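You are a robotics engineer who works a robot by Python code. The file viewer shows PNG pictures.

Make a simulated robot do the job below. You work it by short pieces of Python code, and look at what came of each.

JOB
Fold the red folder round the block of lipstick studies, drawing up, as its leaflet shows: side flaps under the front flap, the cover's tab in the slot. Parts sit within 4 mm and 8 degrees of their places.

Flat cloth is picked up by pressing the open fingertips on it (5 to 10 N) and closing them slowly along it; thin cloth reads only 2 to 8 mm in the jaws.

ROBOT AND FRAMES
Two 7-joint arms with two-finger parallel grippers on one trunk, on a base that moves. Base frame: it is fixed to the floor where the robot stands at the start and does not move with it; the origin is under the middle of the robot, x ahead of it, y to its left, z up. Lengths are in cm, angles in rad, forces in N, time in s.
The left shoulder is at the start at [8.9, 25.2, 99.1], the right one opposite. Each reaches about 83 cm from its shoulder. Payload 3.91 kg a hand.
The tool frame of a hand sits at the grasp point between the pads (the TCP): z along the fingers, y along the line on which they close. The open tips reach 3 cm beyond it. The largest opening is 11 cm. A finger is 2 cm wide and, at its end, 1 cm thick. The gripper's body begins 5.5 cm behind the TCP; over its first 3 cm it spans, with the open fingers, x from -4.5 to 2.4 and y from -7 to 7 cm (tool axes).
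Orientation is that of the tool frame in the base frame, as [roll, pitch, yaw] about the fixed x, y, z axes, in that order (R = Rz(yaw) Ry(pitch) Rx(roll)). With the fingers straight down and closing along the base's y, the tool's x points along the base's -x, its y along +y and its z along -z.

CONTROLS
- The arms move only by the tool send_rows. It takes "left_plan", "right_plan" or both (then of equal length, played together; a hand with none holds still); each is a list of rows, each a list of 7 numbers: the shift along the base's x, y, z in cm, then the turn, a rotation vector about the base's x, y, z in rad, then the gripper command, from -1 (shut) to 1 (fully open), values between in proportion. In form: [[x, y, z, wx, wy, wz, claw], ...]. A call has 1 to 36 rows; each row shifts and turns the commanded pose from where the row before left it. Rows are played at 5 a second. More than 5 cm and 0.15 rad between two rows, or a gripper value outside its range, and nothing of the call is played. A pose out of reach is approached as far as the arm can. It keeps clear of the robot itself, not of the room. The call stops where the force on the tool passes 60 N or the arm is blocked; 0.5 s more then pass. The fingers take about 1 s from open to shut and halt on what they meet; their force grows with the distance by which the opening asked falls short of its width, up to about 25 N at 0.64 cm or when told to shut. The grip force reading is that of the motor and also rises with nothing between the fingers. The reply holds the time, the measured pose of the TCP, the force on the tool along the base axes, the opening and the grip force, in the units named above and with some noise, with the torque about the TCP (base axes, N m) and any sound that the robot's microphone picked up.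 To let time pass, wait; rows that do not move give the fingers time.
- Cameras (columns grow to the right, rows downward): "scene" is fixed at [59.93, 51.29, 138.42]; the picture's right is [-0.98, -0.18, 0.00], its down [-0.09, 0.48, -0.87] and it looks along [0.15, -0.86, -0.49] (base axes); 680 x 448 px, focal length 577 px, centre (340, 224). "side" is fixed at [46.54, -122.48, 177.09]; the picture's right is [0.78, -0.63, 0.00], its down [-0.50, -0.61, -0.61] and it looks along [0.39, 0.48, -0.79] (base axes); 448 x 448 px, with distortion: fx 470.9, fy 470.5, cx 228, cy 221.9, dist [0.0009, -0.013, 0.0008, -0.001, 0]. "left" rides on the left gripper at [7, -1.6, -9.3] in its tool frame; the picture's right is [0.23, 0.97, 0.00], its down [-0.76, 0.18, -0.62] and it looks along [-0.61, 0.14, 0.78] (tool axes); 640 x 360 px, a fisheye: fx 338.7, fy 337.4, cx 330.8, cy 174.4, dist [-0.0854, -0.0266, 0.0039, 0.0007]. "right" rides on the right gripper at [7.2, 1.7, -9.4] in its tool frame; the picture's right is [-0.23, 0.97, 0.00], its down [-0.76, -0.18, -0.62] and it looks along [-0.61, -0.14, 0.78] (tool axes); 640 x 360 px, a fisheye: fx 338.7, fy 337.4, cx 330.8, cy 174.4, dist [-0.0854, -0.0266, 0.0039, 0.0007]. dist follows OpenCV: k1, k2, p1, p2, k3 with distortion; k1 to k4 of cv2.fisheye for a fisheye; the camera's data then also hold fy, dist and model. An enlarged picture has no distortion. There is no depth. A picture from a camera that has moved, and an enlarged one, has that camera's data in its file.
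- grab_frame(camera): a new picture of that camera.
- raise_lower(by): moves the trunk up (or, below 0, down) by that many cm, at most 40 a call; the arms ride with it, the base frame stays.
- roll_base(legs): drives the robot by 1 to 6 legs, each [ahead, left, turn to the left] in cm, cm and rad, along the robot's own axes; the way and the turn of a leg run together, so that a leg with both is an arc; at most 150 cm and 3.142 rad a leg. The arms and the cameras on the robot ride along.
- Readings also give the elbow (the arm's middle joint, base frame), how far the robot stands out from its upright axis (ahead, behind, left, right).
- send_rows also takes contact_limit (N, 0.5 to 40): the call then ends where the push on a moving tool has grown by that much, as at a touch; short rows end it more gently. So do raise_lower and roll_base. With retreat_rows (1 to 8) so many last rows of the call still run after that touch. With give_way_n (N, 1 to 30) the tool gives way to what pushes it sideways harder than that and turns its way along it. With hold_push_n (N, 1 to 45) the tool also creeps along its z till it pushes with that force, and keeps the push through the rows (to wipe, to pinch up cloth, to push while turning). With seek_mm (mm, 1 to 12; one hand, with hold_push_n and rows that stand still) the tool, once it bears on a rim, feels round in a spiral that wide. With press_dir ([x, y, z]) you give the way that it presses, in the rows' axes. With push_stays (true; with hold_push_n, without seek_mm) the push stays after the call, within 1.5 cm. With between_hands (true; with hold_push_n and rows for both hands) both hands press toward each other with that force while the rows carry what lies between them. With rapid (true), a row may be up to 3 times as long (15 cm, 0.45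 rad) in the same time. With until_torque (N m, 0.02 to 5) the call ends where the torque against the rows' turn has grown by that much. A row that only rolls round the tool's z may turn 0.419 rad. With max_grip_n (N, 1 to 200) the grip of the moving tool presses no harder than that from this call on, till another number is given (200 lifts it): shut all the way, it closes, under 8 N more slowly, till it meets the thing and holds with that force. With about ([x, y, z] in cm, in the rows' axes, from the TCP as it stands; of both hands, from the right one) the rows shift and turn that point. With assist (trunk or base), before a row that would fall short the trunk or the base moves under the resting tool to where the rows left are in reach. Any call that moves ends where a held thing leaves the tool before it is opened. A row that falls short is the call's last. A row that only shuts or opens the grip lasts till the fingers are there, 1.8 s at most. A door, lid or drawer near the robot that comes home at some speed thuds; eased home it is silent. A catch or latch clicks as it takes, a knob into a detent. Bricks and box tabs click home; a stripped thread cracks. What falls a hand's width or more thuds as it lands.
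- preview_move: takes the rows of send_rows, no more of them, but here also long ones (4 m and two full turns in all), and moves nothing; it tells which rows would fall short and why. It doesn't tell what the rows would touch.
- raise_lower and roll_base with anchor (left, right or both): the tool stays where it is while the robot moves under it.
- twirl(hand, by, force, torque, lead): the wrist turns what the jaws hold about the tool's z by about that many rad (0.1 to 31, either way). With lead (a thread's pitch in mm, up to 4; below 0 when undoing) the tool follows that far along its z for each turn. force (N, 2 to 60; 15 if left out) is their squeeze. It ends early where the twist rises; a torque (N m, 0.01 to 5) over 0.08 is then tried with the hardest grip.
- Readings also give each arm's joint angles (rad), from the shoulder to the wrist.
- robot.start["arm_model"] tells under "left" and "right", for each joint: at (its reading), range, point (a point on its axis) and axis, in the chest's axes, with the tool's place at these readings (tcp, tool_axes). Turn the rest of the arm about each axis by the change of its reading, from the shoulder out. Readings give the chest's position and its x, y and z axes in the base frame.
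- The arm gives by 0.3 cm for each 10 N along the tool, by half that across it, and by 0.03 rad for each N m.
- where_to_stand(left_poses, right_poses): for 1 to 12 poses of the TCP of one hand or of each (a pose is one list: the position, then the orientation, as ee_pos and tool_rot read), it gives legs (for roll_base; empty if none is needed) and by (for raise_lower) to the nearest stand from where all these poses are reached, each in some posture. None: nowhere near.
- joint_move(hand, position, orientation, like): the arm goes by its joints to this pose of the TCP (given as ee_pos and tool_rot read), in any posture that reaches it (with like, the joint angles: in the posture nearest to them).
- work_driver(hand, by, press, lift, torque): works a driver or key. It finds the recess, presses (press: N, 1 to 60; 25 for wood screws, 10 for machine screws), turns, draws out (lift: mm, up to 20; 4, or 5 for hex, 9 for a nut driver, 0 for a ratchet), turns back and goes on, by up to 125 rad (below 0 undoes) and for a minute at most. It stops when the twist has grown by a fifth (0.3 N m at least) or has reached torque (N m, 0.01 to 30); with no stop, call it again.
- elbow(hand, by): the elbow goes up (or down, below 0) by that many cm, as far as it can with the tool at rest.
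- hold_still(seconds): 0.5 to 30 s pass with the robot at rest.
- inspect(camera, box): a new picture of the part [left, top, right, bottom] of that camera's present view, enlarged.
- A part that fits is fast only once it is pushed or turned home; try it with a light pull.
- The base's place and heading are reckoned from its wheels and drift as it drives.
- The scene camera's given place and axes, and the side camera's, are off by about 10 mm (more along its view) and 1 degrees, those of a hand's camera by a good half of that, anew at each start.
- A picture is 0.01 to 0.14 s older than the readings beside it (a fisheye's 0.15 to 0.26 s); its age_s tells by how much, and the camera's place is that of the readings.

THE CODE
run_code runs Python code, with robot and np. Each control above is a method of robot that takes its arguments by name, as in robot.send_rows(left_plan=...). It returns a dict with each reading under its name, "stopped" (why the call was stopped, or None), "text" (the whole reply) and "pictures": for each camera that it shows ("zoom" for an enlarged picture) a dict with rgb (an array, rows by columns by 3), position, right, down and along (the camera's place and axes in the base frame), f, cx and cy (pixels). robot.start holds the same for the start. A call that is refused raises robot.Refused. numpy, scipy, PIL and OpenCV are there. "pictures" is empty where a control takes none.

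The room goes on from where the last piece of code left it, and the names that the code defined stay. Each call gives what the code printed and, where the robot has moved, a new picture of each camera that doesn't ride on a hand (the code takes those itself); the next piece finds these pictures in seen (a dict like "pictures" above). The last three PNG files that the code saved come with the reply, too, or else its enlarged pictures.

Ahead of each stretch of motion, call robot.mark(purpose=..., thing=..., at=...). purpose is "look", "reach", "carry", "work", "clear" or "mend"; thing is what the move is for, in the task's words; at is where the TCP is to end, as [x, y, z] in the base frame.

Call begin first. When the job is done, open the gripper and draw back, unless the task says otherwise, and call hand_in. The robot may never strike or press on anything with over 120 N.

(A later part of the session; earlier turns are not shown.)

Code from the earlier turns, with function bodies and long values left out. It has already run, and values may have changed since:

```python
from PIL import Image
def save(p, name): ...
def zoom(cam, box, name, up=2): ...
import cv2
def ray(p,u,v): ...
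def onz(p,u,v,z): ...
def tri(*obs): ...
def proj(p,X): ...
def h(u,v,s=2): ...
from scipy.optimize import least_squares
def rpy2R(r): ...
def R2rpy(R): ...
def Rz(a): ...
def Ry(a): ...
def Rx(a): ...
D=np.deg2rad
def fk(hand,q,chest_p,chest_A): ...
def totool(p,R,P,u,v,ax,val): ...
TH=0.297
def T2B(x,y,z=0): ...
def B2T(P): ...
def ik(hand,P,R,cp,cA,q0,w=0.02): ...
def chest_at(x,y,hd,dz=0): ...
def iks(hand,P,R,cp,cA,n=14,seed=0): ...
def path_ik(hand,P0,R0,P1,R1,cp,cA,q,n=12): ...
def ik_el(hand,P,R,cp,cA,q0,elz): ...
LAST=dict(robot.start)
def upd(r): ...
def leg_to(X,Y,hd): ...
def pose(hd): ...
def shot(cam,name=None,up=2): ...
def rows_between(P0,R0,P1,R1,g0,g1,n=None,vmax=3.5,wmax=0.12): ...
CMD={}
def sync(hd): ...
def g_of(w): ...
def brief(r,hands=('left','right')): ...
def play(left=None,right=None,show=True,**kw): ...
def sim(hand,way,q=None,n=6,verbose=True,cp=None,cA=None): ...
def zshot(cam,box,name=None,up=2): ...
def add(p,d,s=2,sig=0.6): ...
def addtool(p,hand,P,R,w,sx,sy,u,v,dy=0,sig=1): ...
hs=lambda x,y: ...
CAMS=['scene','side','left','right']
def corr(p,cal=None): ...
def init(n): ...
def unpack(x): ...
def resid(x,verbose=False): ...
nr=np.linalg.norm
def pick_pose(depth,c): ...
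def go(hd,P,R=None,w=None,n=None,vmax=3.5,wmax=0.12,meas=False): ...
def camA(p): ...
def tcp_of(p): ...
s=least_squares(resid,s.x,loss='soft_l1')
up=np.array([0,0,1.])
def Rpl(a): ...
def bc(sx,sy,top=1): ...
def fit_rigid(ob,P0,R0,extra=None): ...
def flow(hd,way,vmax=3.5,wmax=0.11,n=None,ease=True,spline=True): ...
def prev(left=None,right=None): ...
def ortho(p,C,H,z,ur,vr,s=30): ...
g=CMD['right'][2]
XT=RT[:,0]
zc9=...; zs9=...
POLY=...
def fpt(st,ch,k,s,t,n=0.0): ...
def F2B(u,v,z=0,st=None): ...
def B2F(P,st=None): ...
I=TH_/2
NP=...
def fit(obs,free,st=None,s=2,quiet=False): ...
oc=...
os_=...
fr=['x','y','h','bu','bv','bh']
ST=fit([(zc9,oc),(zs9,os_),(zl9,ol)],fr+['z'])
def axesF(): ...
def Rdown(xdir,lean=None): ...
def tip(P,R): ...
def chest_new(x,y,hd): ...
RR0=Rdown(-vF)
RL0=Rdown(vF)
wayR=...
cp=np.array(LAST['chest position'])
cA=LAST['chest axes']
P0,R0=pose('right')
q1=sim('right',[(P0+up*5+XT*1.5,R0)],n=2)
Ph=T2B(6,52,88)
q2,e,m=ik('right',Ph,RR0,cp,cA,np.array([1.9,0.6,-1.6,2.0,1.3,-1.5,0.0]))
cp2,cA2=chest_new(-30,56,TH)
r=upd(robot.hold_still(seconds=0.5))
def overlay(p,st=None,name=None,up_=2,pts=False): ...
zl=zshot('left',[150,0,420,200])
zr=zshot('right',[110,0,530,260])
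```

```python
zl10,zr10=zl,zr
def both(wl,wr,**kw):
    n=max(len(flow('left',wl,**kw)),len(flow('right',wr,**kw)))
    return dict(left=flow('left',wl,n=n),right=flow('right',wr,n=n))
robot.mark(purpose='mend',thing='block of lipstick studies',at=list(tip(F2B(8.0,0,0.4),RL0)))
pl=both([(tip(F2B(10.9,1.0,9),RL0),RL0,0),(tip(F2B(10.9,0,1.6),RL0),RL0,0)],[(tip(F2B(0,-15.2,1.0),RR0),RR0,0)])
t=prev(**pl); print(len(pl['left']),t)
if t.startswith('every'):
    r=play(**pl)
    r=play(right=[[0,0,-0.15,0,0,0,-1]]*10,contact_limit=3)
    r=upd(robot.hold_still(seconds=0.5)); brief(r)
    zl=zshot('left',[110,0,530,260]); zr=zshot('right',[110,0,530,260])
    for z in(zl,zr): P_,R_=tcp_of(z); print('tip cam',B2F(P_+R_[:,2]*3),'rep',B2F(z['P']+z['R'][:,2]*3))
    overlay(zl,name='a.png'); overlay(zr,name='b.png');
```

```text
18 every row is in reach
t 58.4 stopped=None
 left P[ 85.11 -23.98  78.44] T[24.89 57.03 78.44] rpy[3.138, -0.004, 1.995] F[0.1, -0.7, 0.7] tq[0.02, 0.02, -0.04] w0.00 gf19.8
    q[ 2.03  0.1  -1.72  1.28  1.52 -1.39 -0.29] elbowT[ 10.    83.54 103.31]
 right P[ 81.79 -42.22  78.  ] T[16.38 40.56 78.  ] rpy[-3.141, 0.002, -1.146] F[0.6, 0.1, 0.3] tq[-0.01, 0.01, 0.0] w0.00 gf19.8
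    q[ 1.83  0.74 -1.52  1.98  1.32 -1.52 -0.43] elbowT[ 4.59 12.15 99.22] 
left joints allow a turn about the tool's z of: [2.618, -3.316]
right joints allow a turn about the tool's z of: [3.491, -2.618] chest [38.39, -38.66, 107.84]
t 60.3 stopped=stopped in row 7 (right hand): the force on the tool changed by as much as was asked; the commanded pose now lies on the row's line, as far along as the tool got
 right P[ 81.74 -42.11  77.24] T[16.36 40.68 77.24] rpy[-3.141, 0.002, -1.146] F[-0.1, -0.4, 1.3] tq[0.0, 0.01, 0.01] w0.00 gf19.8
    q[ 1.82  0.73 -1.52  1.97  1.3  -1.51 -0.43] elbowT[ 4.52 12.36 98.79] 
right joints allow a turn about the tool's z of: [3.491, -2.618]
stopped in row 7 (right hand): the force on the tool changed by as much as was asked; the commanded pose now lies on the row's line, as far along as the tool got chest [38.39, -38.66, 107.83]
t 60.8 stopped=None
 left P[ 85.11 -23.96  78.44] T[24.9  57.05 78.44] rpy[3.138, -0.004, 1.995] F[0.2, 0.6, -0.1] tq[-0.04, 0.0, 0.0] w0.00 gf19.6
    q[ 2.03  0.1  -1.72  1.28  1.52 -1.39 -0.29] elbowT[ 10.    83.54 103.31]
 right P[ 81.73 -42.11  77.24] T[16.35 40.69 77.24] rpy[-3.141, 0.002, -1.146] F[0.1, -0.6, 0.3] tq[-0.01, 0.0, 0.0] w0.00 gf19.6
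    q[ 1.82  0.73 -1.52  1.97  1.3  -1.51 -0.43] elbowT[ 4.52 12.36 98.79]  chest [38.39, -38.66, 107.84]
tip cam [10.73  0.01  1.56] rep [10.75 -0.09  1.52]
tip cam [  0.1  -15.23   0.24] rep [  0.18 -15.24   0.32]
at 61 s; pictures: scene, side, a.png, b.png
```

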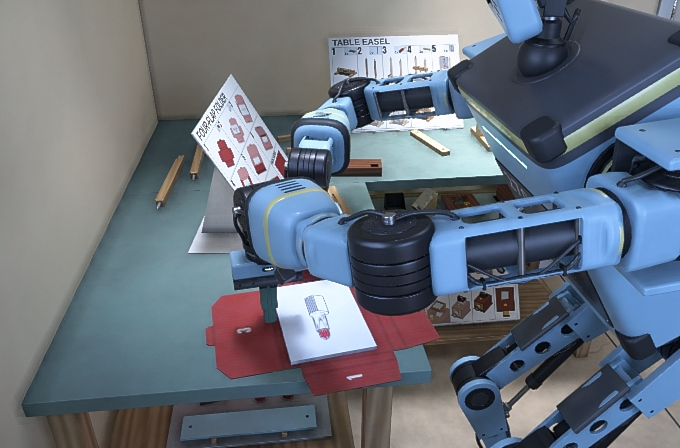

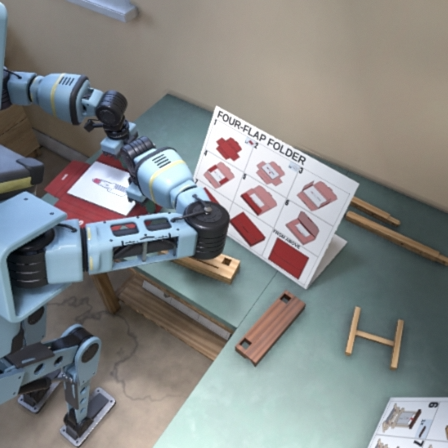

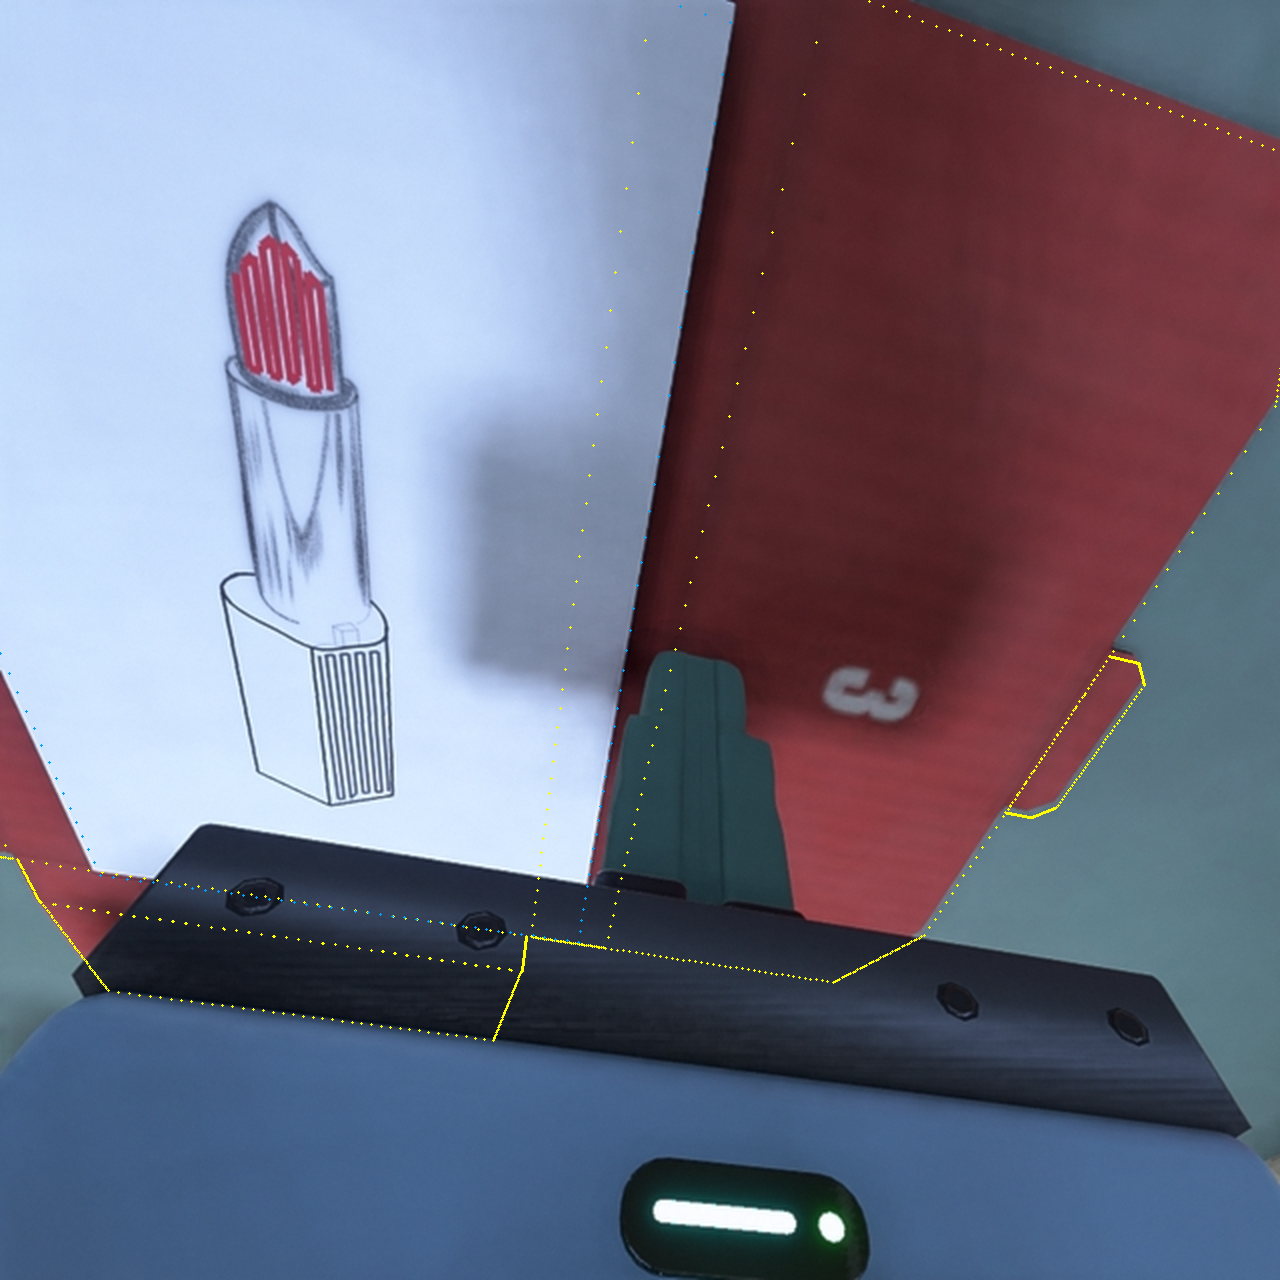

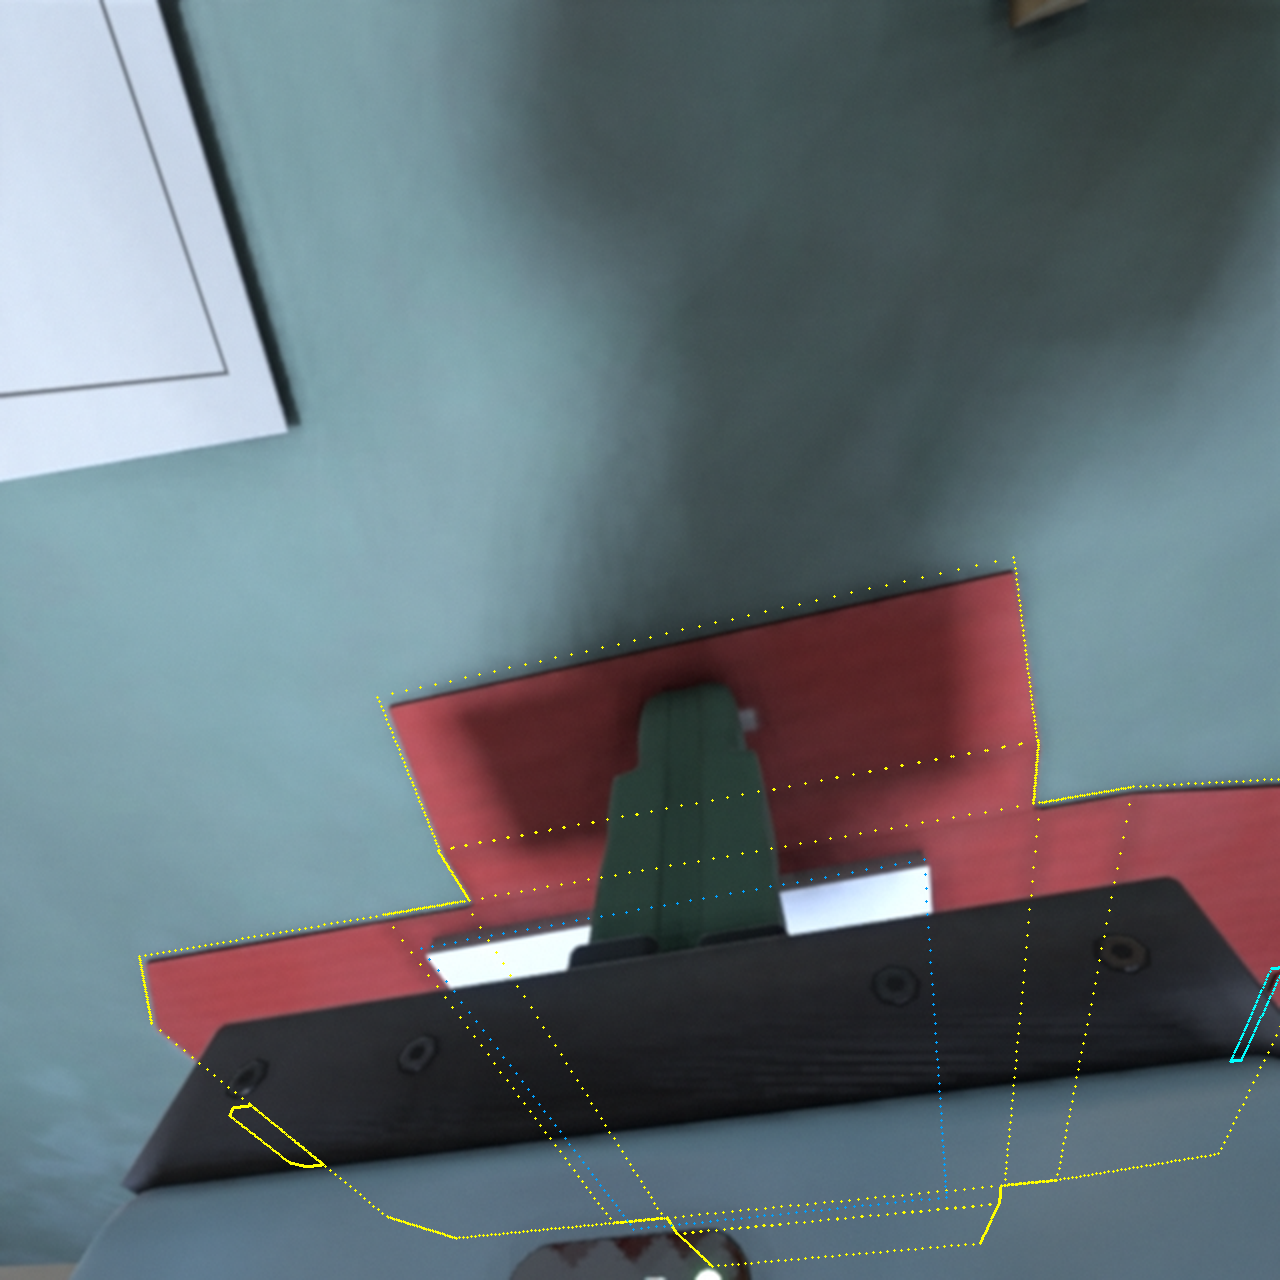

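```python
zl11,zr11=zl,zr
o_l10={'b3':(384,93),'b4':(1006,181),'b1':(946,599),'b2':(436,539),'baseFL':(1049,96),'sideLF':(1231,156),'sideLB':(1133,566),'baseBL':(970,564),'baseBR':(415,487),'sideRB':(238,441),'covR2':(514,790),'covL2':(858,831),'covL1':(930,800)}
o_r10={'sideRF':(906,420),'sideRB':(494,509),'baseFR':(930,606),'baseBR':(535,681),'frontR':(1173,591),'covR1':(287,727),'b2':(498,715),'b3':(857,647)}
o_r11={'sideRF':(1015,573),'sideRB':(389,708),'baseFR':(1035,809),'baseBR':(472,906),'covR1':(146,964),'b2':(426,955),'b3':(929,866)}
o_l11={'b1':(735,3),'b3':(93,869)}
obsN=[(zl10,o_l10),(zr10,o_r10),(zr11,o_r11),(zl11,o_l11)]
ST0=dict(ST)
# joint fit: old bundle + the folder seen from this stand (pose free) + touch heights
def resid2(x,verbose=False):
    a=x[:len(s.x)]; cal,par_,pts=unpack(a); res=list(resid(a))
    t=dict(ST0); t.update(zip(['x','y','h','bu','bv','bh'],x[len(s.x):len(s.x)+6])); t['z']=par_[2]+par_[3]-I
    j=x[len(s.x)+6:].reshape(-1,3)
    for (p,d),jj in zip(obsN,j):
        c=corr(p,cal); c['position']=c['position']+jj
        for k,uv in d.items():
            e=proj(c,fpt(t,*NP[k]))[0]-h(*uv); res+=list(e/0.6)
            if verbose: print(p['cam'],k,e)
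    res+=list(j.ravel()/0.05)
    res.append((t['z']+I-(tcp_of(zr11)[0][2]-3.0))/0.04)
    return np.array(res)
x0=np.r_[s.x,[ST0[k] for k in['x','y','h','bu','bv','bh']],np.zeros(12)]
s2=least_squares(resid2,x0,loss='soft_l1',max_nfev=25); resid2(s2.x,True)
CAL,par,PT=unpack(s2.x[:len(s.x)]); print(s2.cost,par,s2.x[len(s.x):])
for c in CAMS: print(c,CAL[c][:3],np.rad2deg(CAL[c][3:]))
ST.update(zip(['x','y','h','bu','bv','bh'],s2.x[len(s.x):len(s.x)+6])); ST['z']=par[2]+par[3]-I
print(ST,np.rad2deg(ST['h']))
SF=fit([(zc9,oc),(zs9,os_)],fr)
```

```text
left b3 [0.96 0.36]
left b4 [-0.15  1.37]
left b1 [-0.12 -0.17]
left b2 [-0.29 -0.64]
left baseFL [ 0.34 -0.17]
left sideLF [0.65 0.24]
left sideLB [-1.42 -0.28]
left baseBL [ 0.17 -0.39]
left baseBR [-0.74 -0.27]
left sideRB [0.3  0.15]
left covR2 [-0.33  0.07]
left covL2 [0.17 0.  ]
left covL1 [ 0.11 -0.19]
right sideRF [-0.21 -0.04]
right sideRB [-0.5   0.22]
right baseFR [-0.28  1.27]
right baseBR [ 0.07 -0.04]
right frontR [ 0.38 -0.27]
right covR1 [ 0.12 -0.29]
right b2 [1.1  0.07]
right b3 [-0.28 -0.39]
right sideRF [ 0.32 -0.29]
right sideRB [-1.07  0.18]
right baseFR [-0.21  1.26]
right baseBR [0.94 0.29]
right covR1 [-0.46 -0.84]
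right b2 [ 0.78 -1.02]
right b3 [-0.32  0.11]
left b1 [-0.18 -0.14]
left b3 [0.2  0.54]
83.41348595834874 [ 0.94  2.9  73.94  0.2  76.48  0.66] [ 75.17 -28.08   0.42   2.07  -0.08   0.89  -0.02   0.03  -0.04   0.02   0.01  -0.01   0.03  -0.02   0.    -0.02  -0.01   0.03]
scene [0.58 0.27 0.41] [ 0.03 -0.1  -0.04]
side [-0.11  0.45  0.47] [ 0.13 -0.67  0.78]
left [ 0.16  0.48 -1.54] [-0.18 -0.1  -0.06]
right [ 0.07  0.07 -1.54] [ 0.84 -0.01  0.12]
{'x': np.float64(75.17062336410935), 'y': np.float64(-28.078451154605865), 'z': np.float64(74.04159332902896), 'h': np.float64(0.42247461885144527), 'L1': 0, 'L2': 0, 'R1': 0, 'R2': 0, 'F1': 0, 'F2': 0, 'C1': 0, 'C2': 0, 'C3': 0, 'bu': np.float64(2.0734203574862162), 'bv': np.float64(-0.08306881763221212), 'bh': np.float64(0.8864434326313263)} 24.2060126115859
rms 0.73 max 1.7 {'x': 75.27, 'y': -28.25, 'h': 24.32, 'bu': 2.12, 'bv': -0.07, 'bh': 1.0} T [14.23 55.83 74.04]
at 61 s; pictures: none, as the robot has not moved
```

```python
uF,vF=axesF(); RR0=Rdown(-vF); RL0=Rdown(vF); RB0=Rdown(-uF)
def true_pose(hd):
    r=upd(robot.grab_frame(camera=hd)); p=dict(r['pictures'][hd]); p['cam']=hd; return tcp_of(p)
def tipF(hd):
    P,R=true_pose(hd); return B2F(P+3*R[:,2])
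def resync(hd):
    P,R=true_pose(hd); CMD[hd][0]=P; CMD[hd][1]=R
r=play(right=[[0,0,0,0,0,0,-1]]*3,hold_push_n=5,push_stays=True)
resync('left')
rows=flow('left',[(tip(F2B(10.6,0,0.42),RL0),RL0)],n=3)+flow('left',[(CMD['left'][0]+(F2B(8.04,0,0)-F2B(10.6,0,0)),None)],n=9)
r=play(left=rows,contact_limit=6)
r=upd(robot.hold_still(seconds=0.5)); brief(r); print(tipF('left'),tipF('right'))
ST['bu']=0; ST['bh']=0
zl=zshot('left',[110,0,530,260]); zr=zshot('right',[110,0,530,260]); zc=zshot('scene',[240,270,440,402])
overlay(zl,name='a.png'); overlay(zr,name='b.png'); overlay(zc,name='c.png');
```

```text
t 61.6 stopped=None
 right P[ 81.69 -42.12  77.23] T[16.31 40.69 77.23] rpy[-3.139, 0.002, -1.146] F[-0.2, -0.5, 4.8] tq[-0.02, -0.01, -0.01] w0.00 gf19.1
    q[ 1.82  0.73 -1.52  1.97  1.3  -1.51 -0.43] elbowT[ 4.52 12.36 98.79] 
right joints allow a turn about the tool's z of: [3.491, -2.618] chest [38.37, -38.66, 107.84]
t 64.4 stopped=None
 left P[ 82.48 -24.84  77.44] T[22.12 56.98 77.44] rpy[3.136, -0.004, 1.995] F[0.1, -0.2, -0.1] tq[-0.02, -0.03, 0.02] w0.00 gf19.6
    q[ 2.01  0.14 -1.73  1.41  1.48 -1.38 -0.19] elbowT[  9.61  84.54 102.52] 
left joints allow a turn about the tool's z of: [2.793, -3.142] chest [38.37, -38.67, 107.84]
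t 64.9 stopped=None
 left P[ 82.48 -24.82  77.44] T[22.13 57.   77.44] rpy[3.136, -0.004, 1.995] F[1.0, 0.2, 0.0] tq[-0.01, 0.02, 0.0] w0.00 gf19.1
    q[ 2.01  0.14 -1.73  1.4   1.48 -1.38 -0.19] elbowT[  9.61  84.54 102.52]
 right P[ 81.7  -42.11  77.23] T[16.32 40.69 77.23] rpy[-3.141, 0.002, -1.146] F[-0.1, 0.1, 4.3] tq[-0.03, 0.0, 0.0] w0.00 gf19.9
    q[ 1.82  0.73 -1.52  1.97  1.3  -1.51 -0.43] elbowT[ 4.82 12.15 98.97]  chest [38.37, -38.67, 107.84]
[ 8.07 -0.01  0.47] [  0.12 -15.45   0.11]
at 65 s; pictures: scene, side, a.png, b.png, c.png
```

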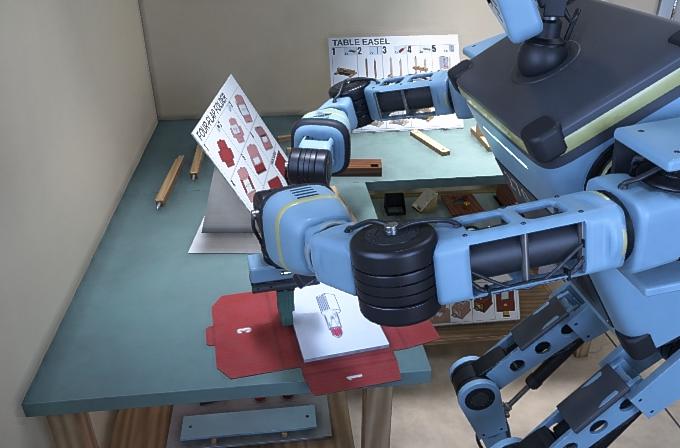

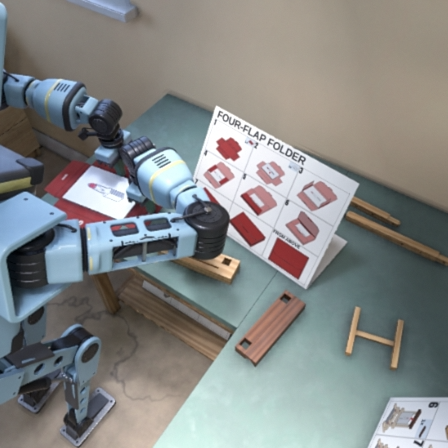

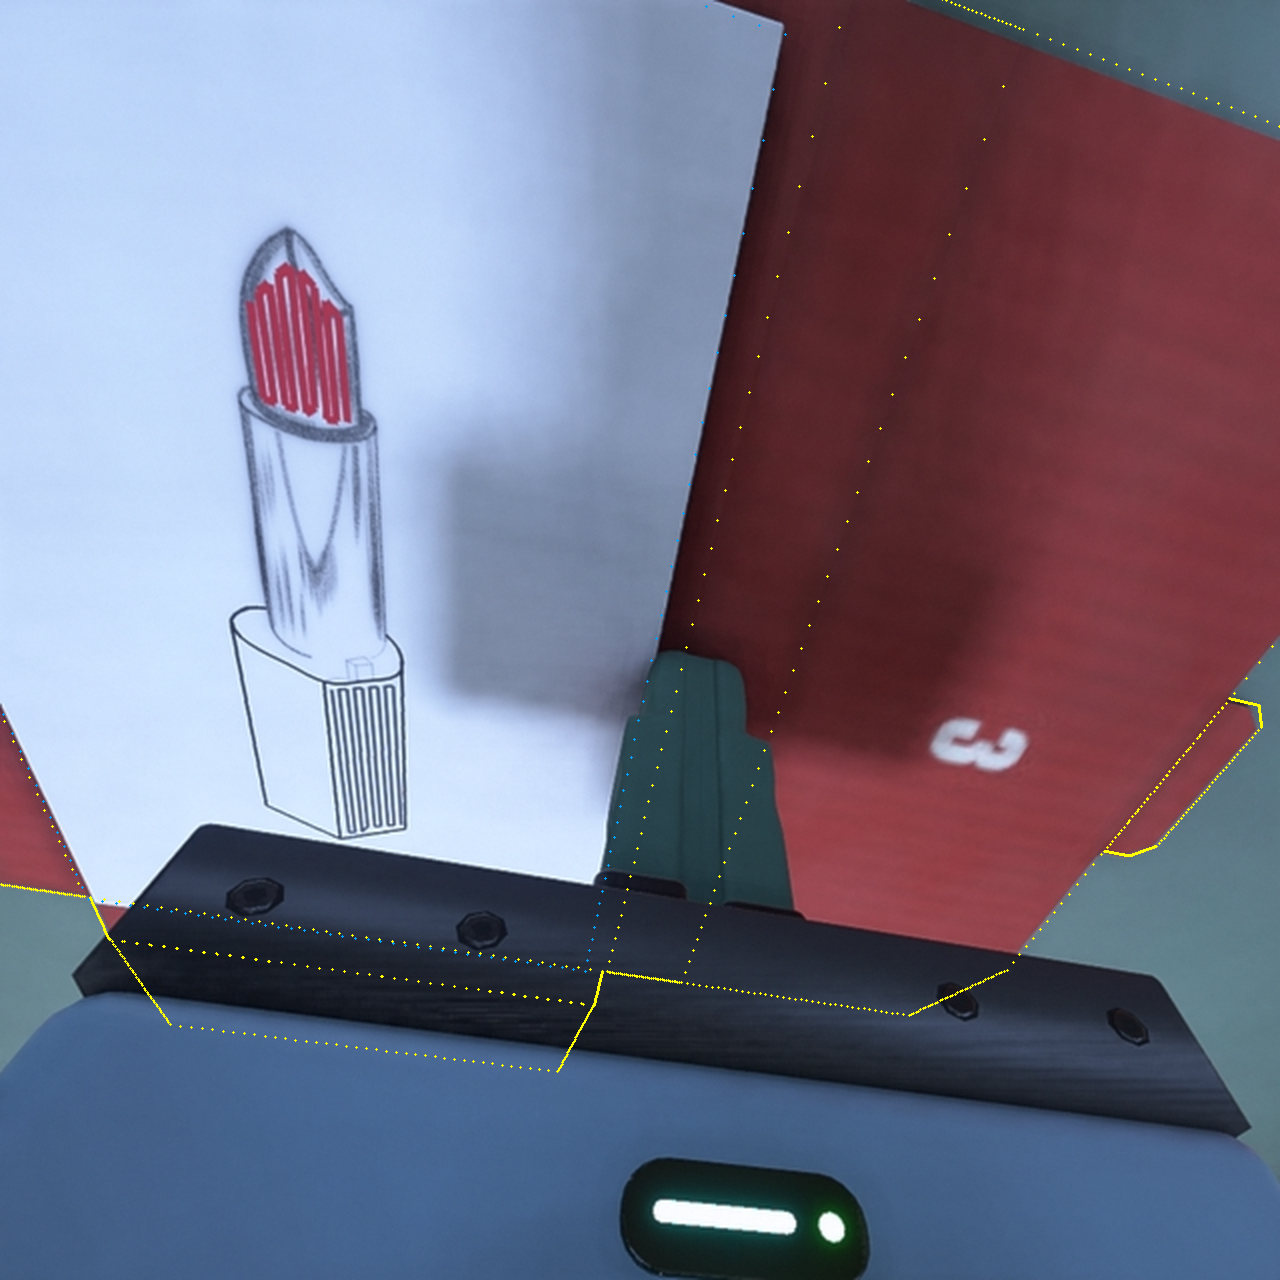

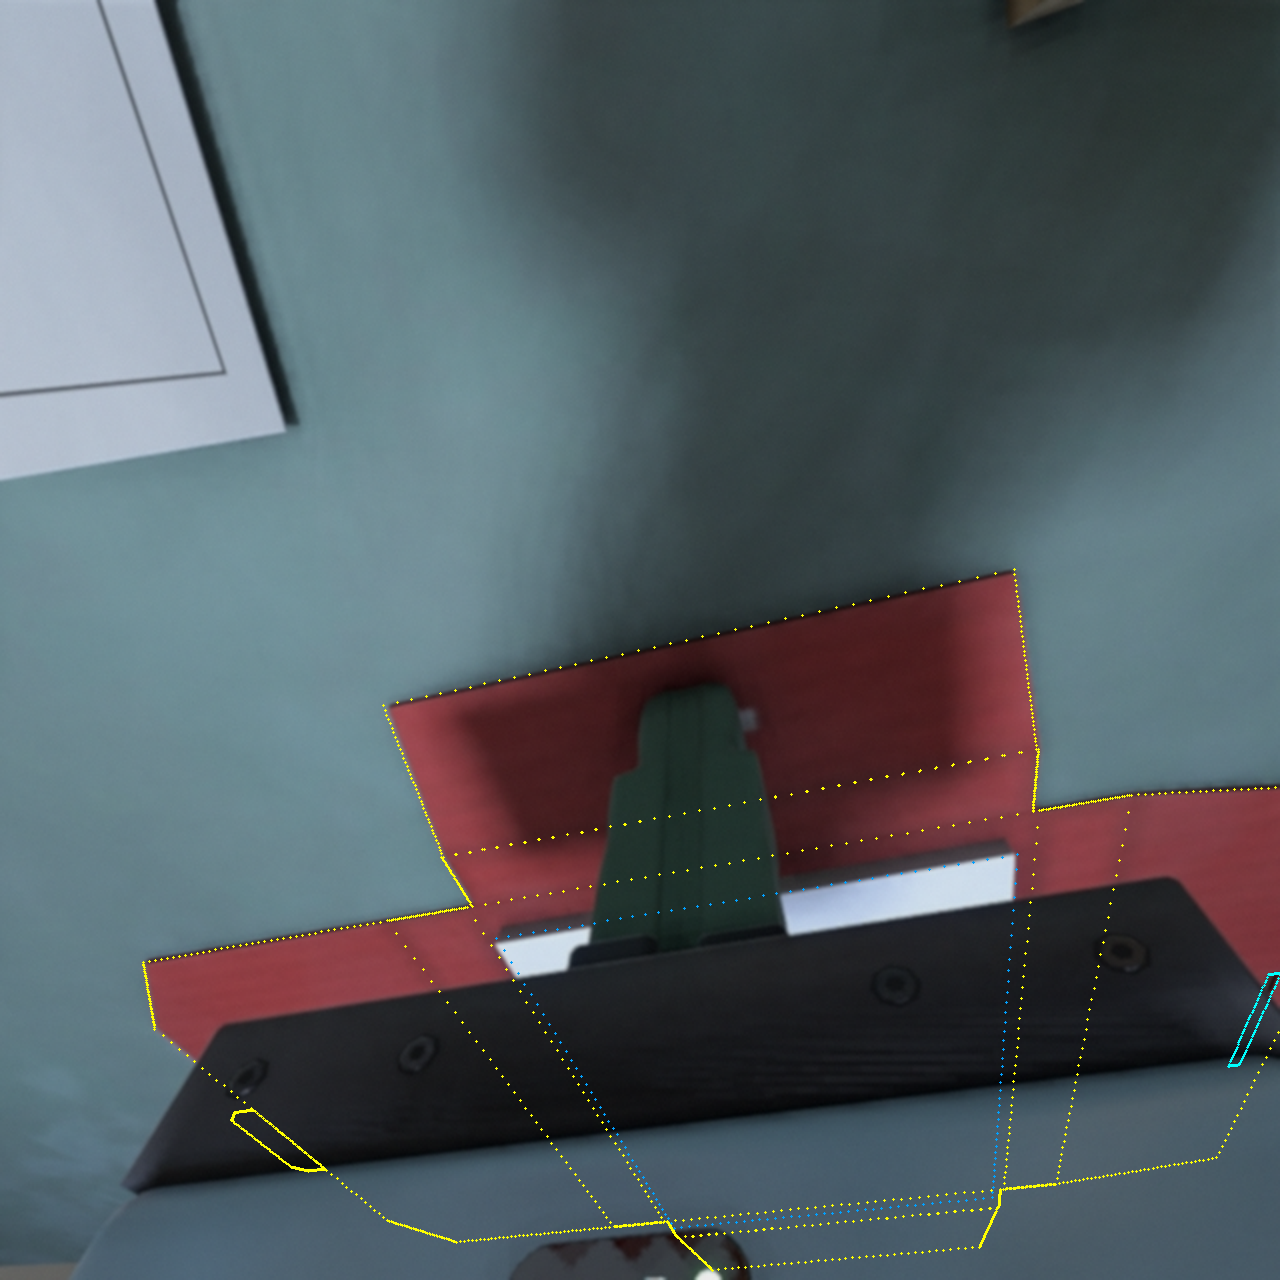

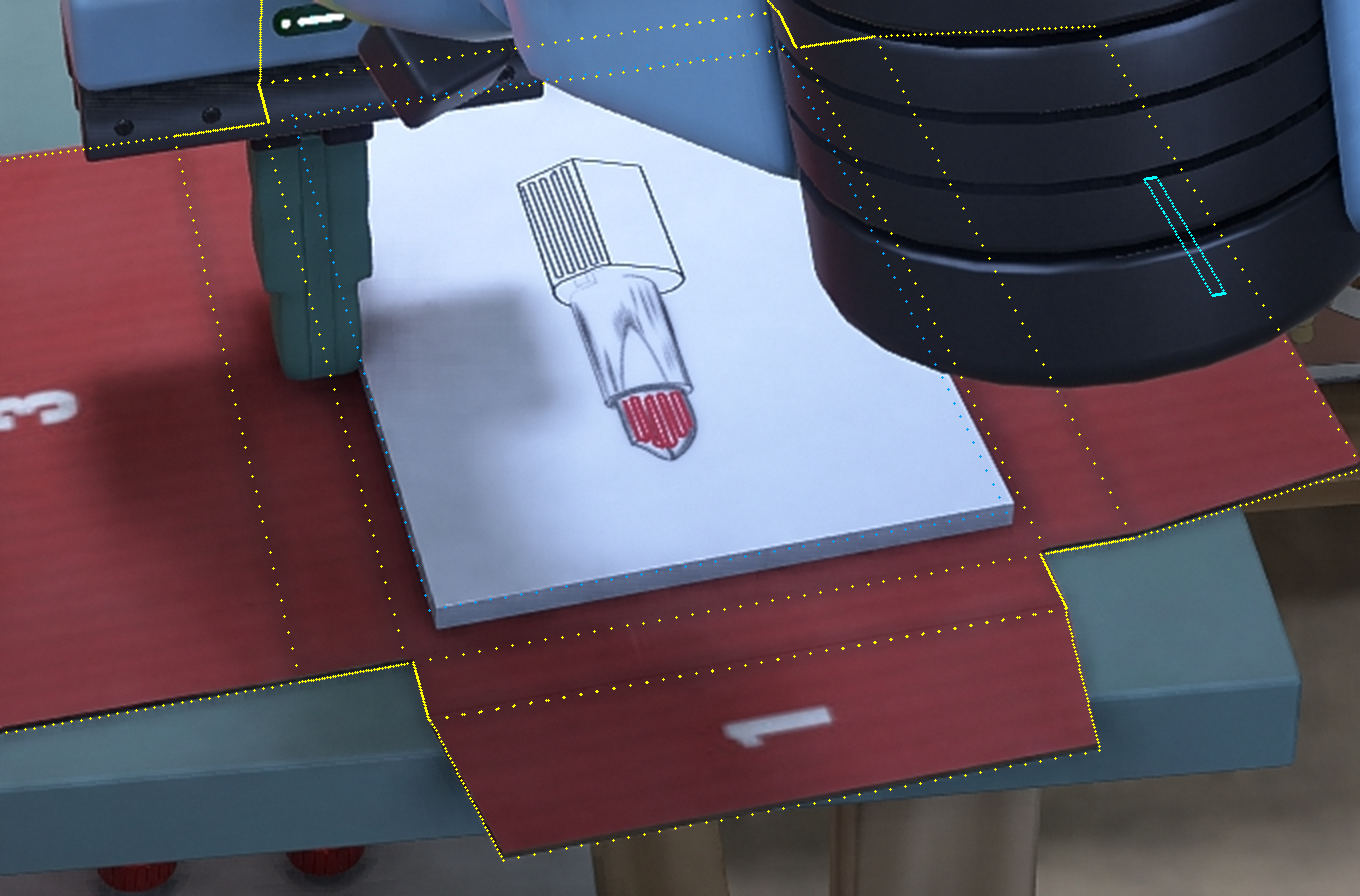

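```python
RLh=Rdown(vF,[(vF,12)])
robot.mark(purpose='reach',thing='block of lipstick studies',at=list(tip(F2B(0,4,0.95),RLh)))
resync('left')
rows=flow('left',[(tip(F2B(8.25,0.2,1.3),RL0),RL0,0),(tip(F2B(6,1.5,2.4),RL0),Rdown(vF,[(vF,4)]),2.5),(tip(F2B(0.8,3.8,2.0),RLh),RLh,7.5),(tip(F2B(0,4,1.25),RLh),RLh,7.5)],vmax=2.2)
r=play(left=rows)
gl=CMD['left'][2]
robot.mark(purpose='work',thing='block of lipstick studies',at=list(tip(F2B(0,4,0.95),RLh)))
r=play(left=[[0,0,0,0,0,0,gl]]*6,hold_push_n=18,press_dir=[0,0,-1],push_stays=True)
print(tipF('left'))
RRf=Rdown(-vF,[(vF,2)])
robot.mark(purpose='reach',thing='right side flap',at=list(tip(F2B(0,-18.5,-0.05),RRf)))
resync('right')
r=play(right=flow('right',[(tip(F2B(0,-15.9,0.9),RR0),RR0),(tip(F2B(0,-18.3,1.0),RRf),RRf),(tip(F2B(0,-18.95,0.35),RRf),RRf)],vmax=1.5))
r=play(right=[[0,0,-0.1,0,0,0,-1]]*8,contact_limit=2.5)
r=upd(robot.hold_still(seconds=0.5)); brief(r); print(tipF('left'),tipF('right'))
zr=zshot('right',[200,30,460,230]); overlay(zr,name='b.png');
```

```text
t 66.8 stopped=None
 left P[ 73.14 -23.93  78.17] T[13.46 60.58 78.17] rpy[3.136, 0.206, 1.99] F[0.4, 0.4, 0.5] tq[-0.01, 0.02, 0.03] w7.46 gf0.1
    q[ 1.97  0.44 -1.71  1.93  1.36 -1.23  0.03] elbowT[  7.56  94.3  102.01] 
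left joints allow a turn about the tool's z of: [2.967, -3.316] chest [38.37, -38.67, 107.86]
t 68.2 stopped=None
 left P[ 73.28 -23.93  78.  ] T[13.59 60.54 78.  ] rpy[-3.141, 0.209, 1.989] F[-0.4, 2.0, 16.6] tq[0.03, 0.26, 0.0] w7.46 gf0.0
    q[ 1.97  0.44 -1.7   1.92  1.36 -1.23  0.02] elbowT[  7.19  94.18 101.37] 
left joints allow a turn about the tool's z of: [2.967, -3.316] chest [38.32, -38.7, 107.93]
[-0.06  3.84  1.07]
t 69.6 stopped=None
 right P[ 82.68 -45.25  77.3 ] T[16.34 37.41 77.3 ] rpy[3.137, -0.034, -1.147] F[-0.8, 0.5, 0.3] tq[0.01, -0.03, 0.01] w0.00 gf19.4
    q[ 1.82  0.81 -1.52  1.98  1.29 -1.53 -0.48] elbowT[ 3.08 10.6  99.19] 
right joints allow a turn about the tool's z of: [3.665, -2.443] chest [38.33, -38.7, 107.93]
t 70.9 stopped=stopped in row 4 (right hand): the force on the tool changed by as much as was asked; the commanded pose now lies on the row's line, as far along as the tool got
 right P[ 82.83 -45.23  77.07] T[16.49 37.38 77.07] rpy[3.137, -0.034, -1.147] F[-0.4, -0.1, 0.0] tq[0.0, 0.0, 0.01] w0.00 gf19.8
    q[ 1.81  0.8  -1.52  1.98  1.29 -1.52 -0.48] elbowT[ 3.23 10.64 99.1 ] 
right joints allow a turn about the tool's z of: [3.665, -2.443]
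stopped in row 4 (right hand): the force on the tool changed by as much as was asked; the commanded pose now lies on the row's line, as far along as the tool got chest [38.33, -38.7, 107.93]
t 71.4 stopped=None
 left P[ 73.28 -23.93  78.  ] T[13.59 60.54 78.  ] rpy[-3.141, 0.209, 1.989] F[-2.7, 1.8, 16.3] tq[0.05, 0.21, 0.01] w7.46 gf0.1
    q[ 1.97  0.44 -1.7   1.92  1.36 -1.23  0.02] elbowT[  7.19  94.18 101.37]
 right P[ 82.82 -45.23  77.08] T[16.48 37.38 77.08] rpy[3.137, -0.034, -1.147] F[0.3, 0.5, 0.2] tq[-0.02, -0.01, -0.03] w0.00 gf19.5
    q[ 1.81  0.8  -1.52  1.98  1.29 -1.53 -0.48] elbowT[ 3.23 10.64 99.1 ]  chest [38.33, -38.7, 107.93]
[-0.06  3.83  1.08] [ -0.09 -18.78   0.08]
at 71 s; pictures: scene, side, b.png
```

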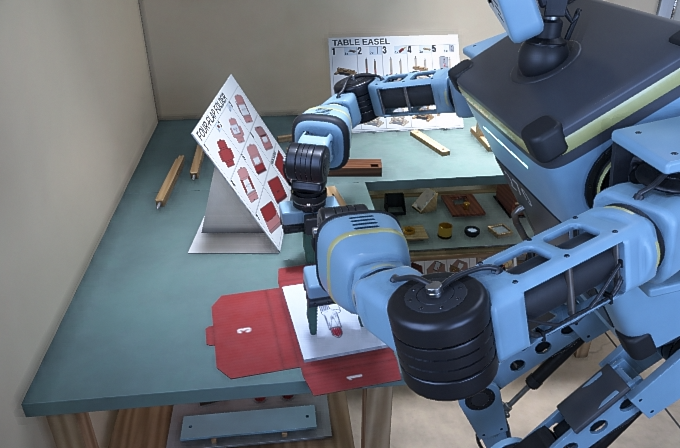

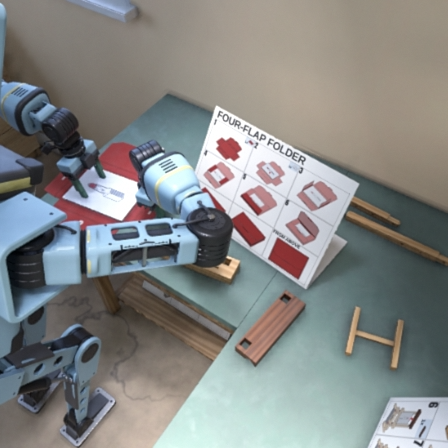

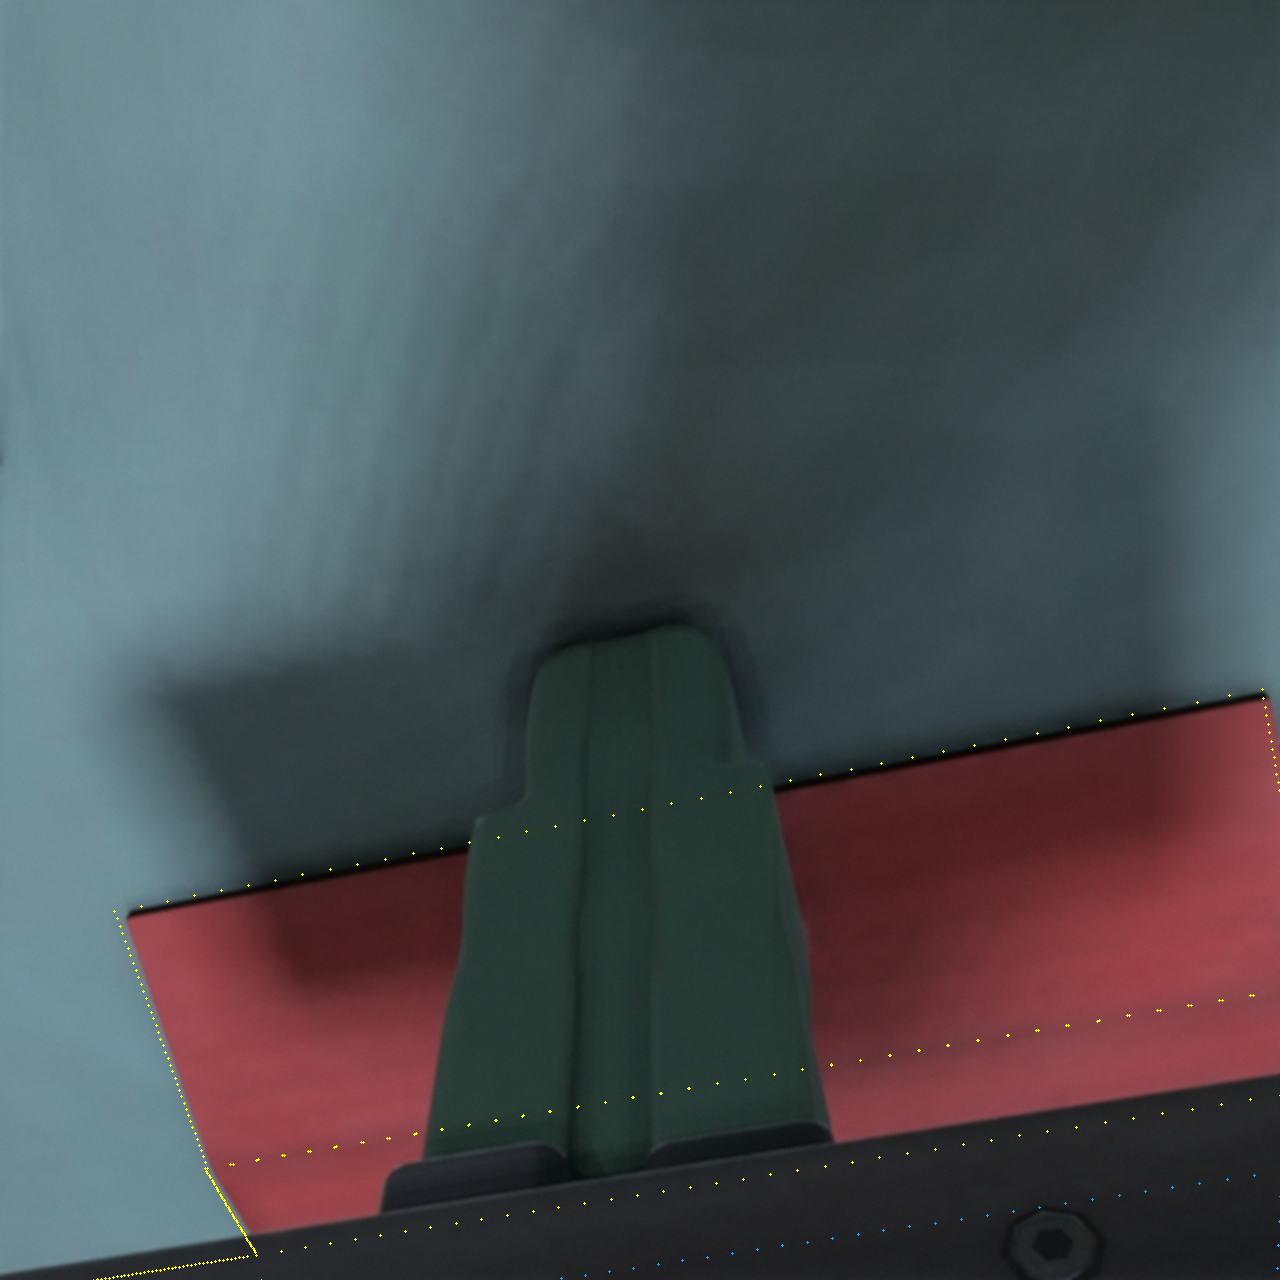

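```python
robot.mark(purpose='work',thing='right side flap',at=list(tip(F2B(0,-9,2.6),RR0)))
def FF(r,hd): return Rz(ST['h']).T@np.array(r[hd+'_contact_force'])
rows=[list(vF*0.08-up*0.05)+[0,0,0,-1]]+[list(vF*0.08)+[0,0,0,-1]]*8
r=play(right=rows,contact_limit=5)
print(FF(r,'right'))
r=upd(robot.hold_still(seconds=0.5)); print(FF(r,'right'),FF(r,'left'),tipF('right'),B2F(pose('right')[0]))
zr=zshot('right',[200,30,460,230]); overlay(zr,name='b.png',up_=1.5);
```

```text
t 73.3 stopped=stopped in row 7 (right hand): the force on the tool changed by as much as was asked; the commanded pose now lies on the row's line, as far along as the tool got
 right P[ 82.85 -44.96  77.05] T[16.59 37.63 77.05] rpy[3.135, -0.032, -1.146] F[-0.9, 1.2, 1.2] tq[0.05, 0.09, 0.02] w0.00 gf19.8
    q[ 1.81  0.8  -1.52  1.98  1.29 -1.53 -0.48] elbowT[ 3.35 10.68 99.09] 
right joints allow a turn about the tool's z of: [3.665, -2.443]
stopped in row 7 (right hand): the force on the tool changed by as much as was asked; the commanded pose now lies on the row's line, as far along as the tool got chest [38.31, -38.69, 107.93]
[-0.33  1.46  1.2 ]
[-0.61  0.6   0.8 ] [ 0.12  2.47 16.2 ] [ -0.03 -18.61  -0.09] [  0.09 -18.58   3.01]
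at 74 s; pictures: scene, side, b.png
```

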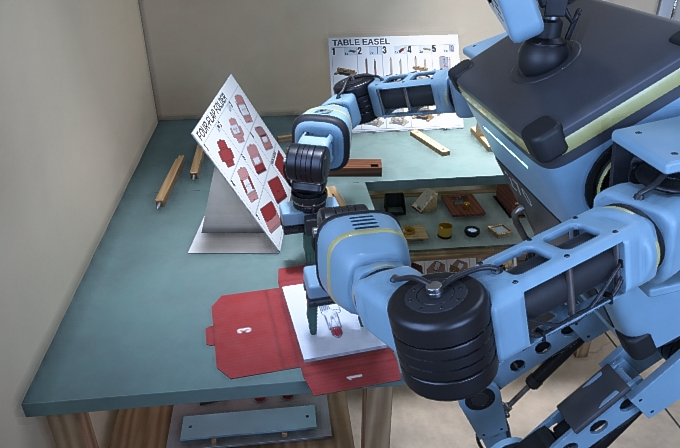

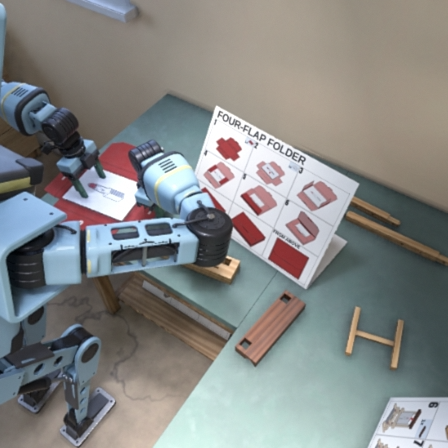

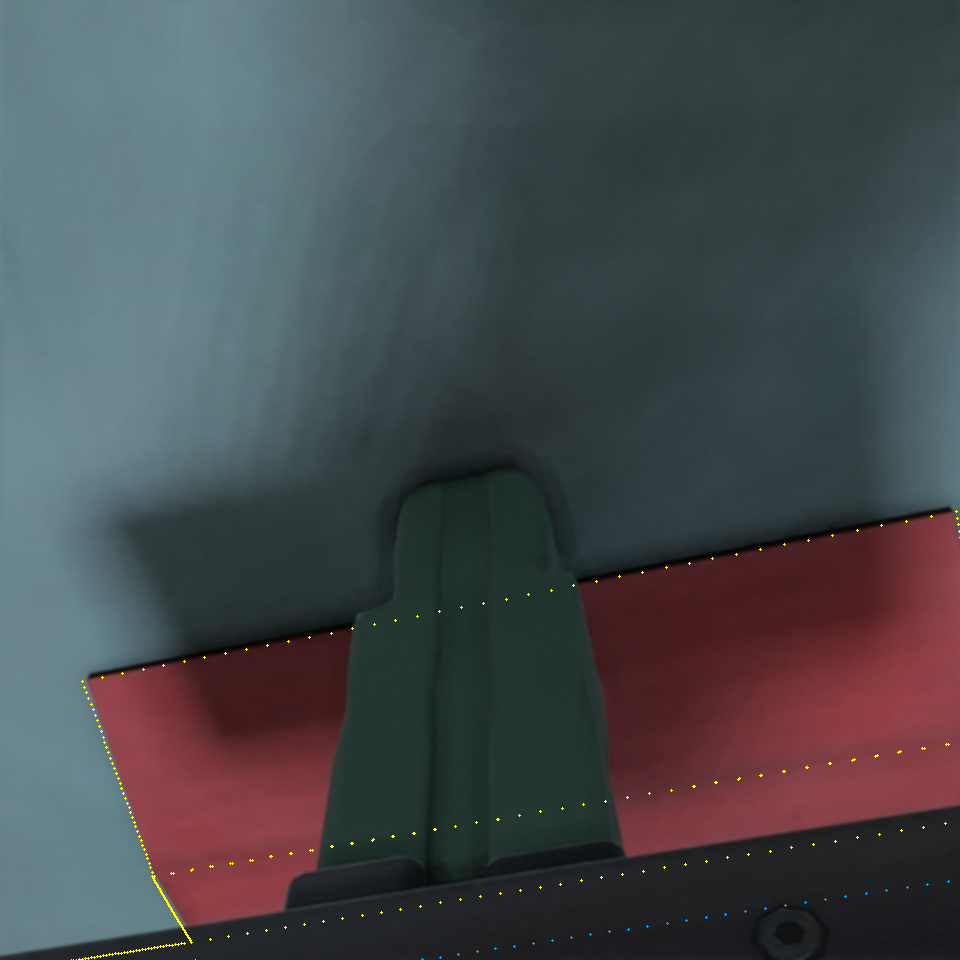

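```python
def arc_rows(o,L,ths,g=-1):
    """o: outward direction; rows that follow a tip at radius L through the angles ths (deg)"""
    P=[o*L*np.cos(D(t))+up*L*np.sin(D(t)) for t in ths]
    return [list(P[i+1]-P[i])+[0,0,0,g] for i in range(len(P)-1)]
rows=[list(vF*0.06)+[0,0,0,-1],[0,0,0,0,0,0,-1]]+arc_rows(-vF,4.55,[0,1.5,3.5,6,9,12,16,20,24,28,32])
r=play(right=rows,hold_push_n=4,press_dir=[float(x) for x in vF])
print(FF(r,'right'))
r=upd(robot.hold_still(seconds=0.5)); print(FF(r,'right'),FF(r,'left'),tipF('right'),B2F(pose('right')[0]))
zr=zshot('right',[110,0,530,260]); overlay(zr,name='b.png',up_=1.5)
zl=zshot('left',[130,60,530,280]); overlay(zl,name='a.png',up_=1.5)
zs=zshot('side',[90,150,190,250],'c.png')
```

```text
t 76.6 stopped=None
 right P[ 81.96 -43.49  79.53] T[16.17 39.3  79.53] rpy[3.137, -0.033, -1.147] F[0.6, 0.4, 0.2] tq[-0.01, 0.0, 0.0] w0.00 gf20.0
    q[ 1.85  0.76 -1.49  2.    1.33 -1.58 -0.43] elbowT[ 4.25 11.59 99.91] 
right joints allow a turn about the tool's z of: [3.491, -2.618] chest [38.32, -38.7, 107.93]
[0.71 0.12 0.2 ]
[-0.34  0.7  -0.1 ] [-1.45  2.63 16.4 ] [ -0.15 -17.05   2.43] [ -0.12 -16.84   5.48]
at 77 s; pictures: scene, side, b.png, a.png, c.png
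```

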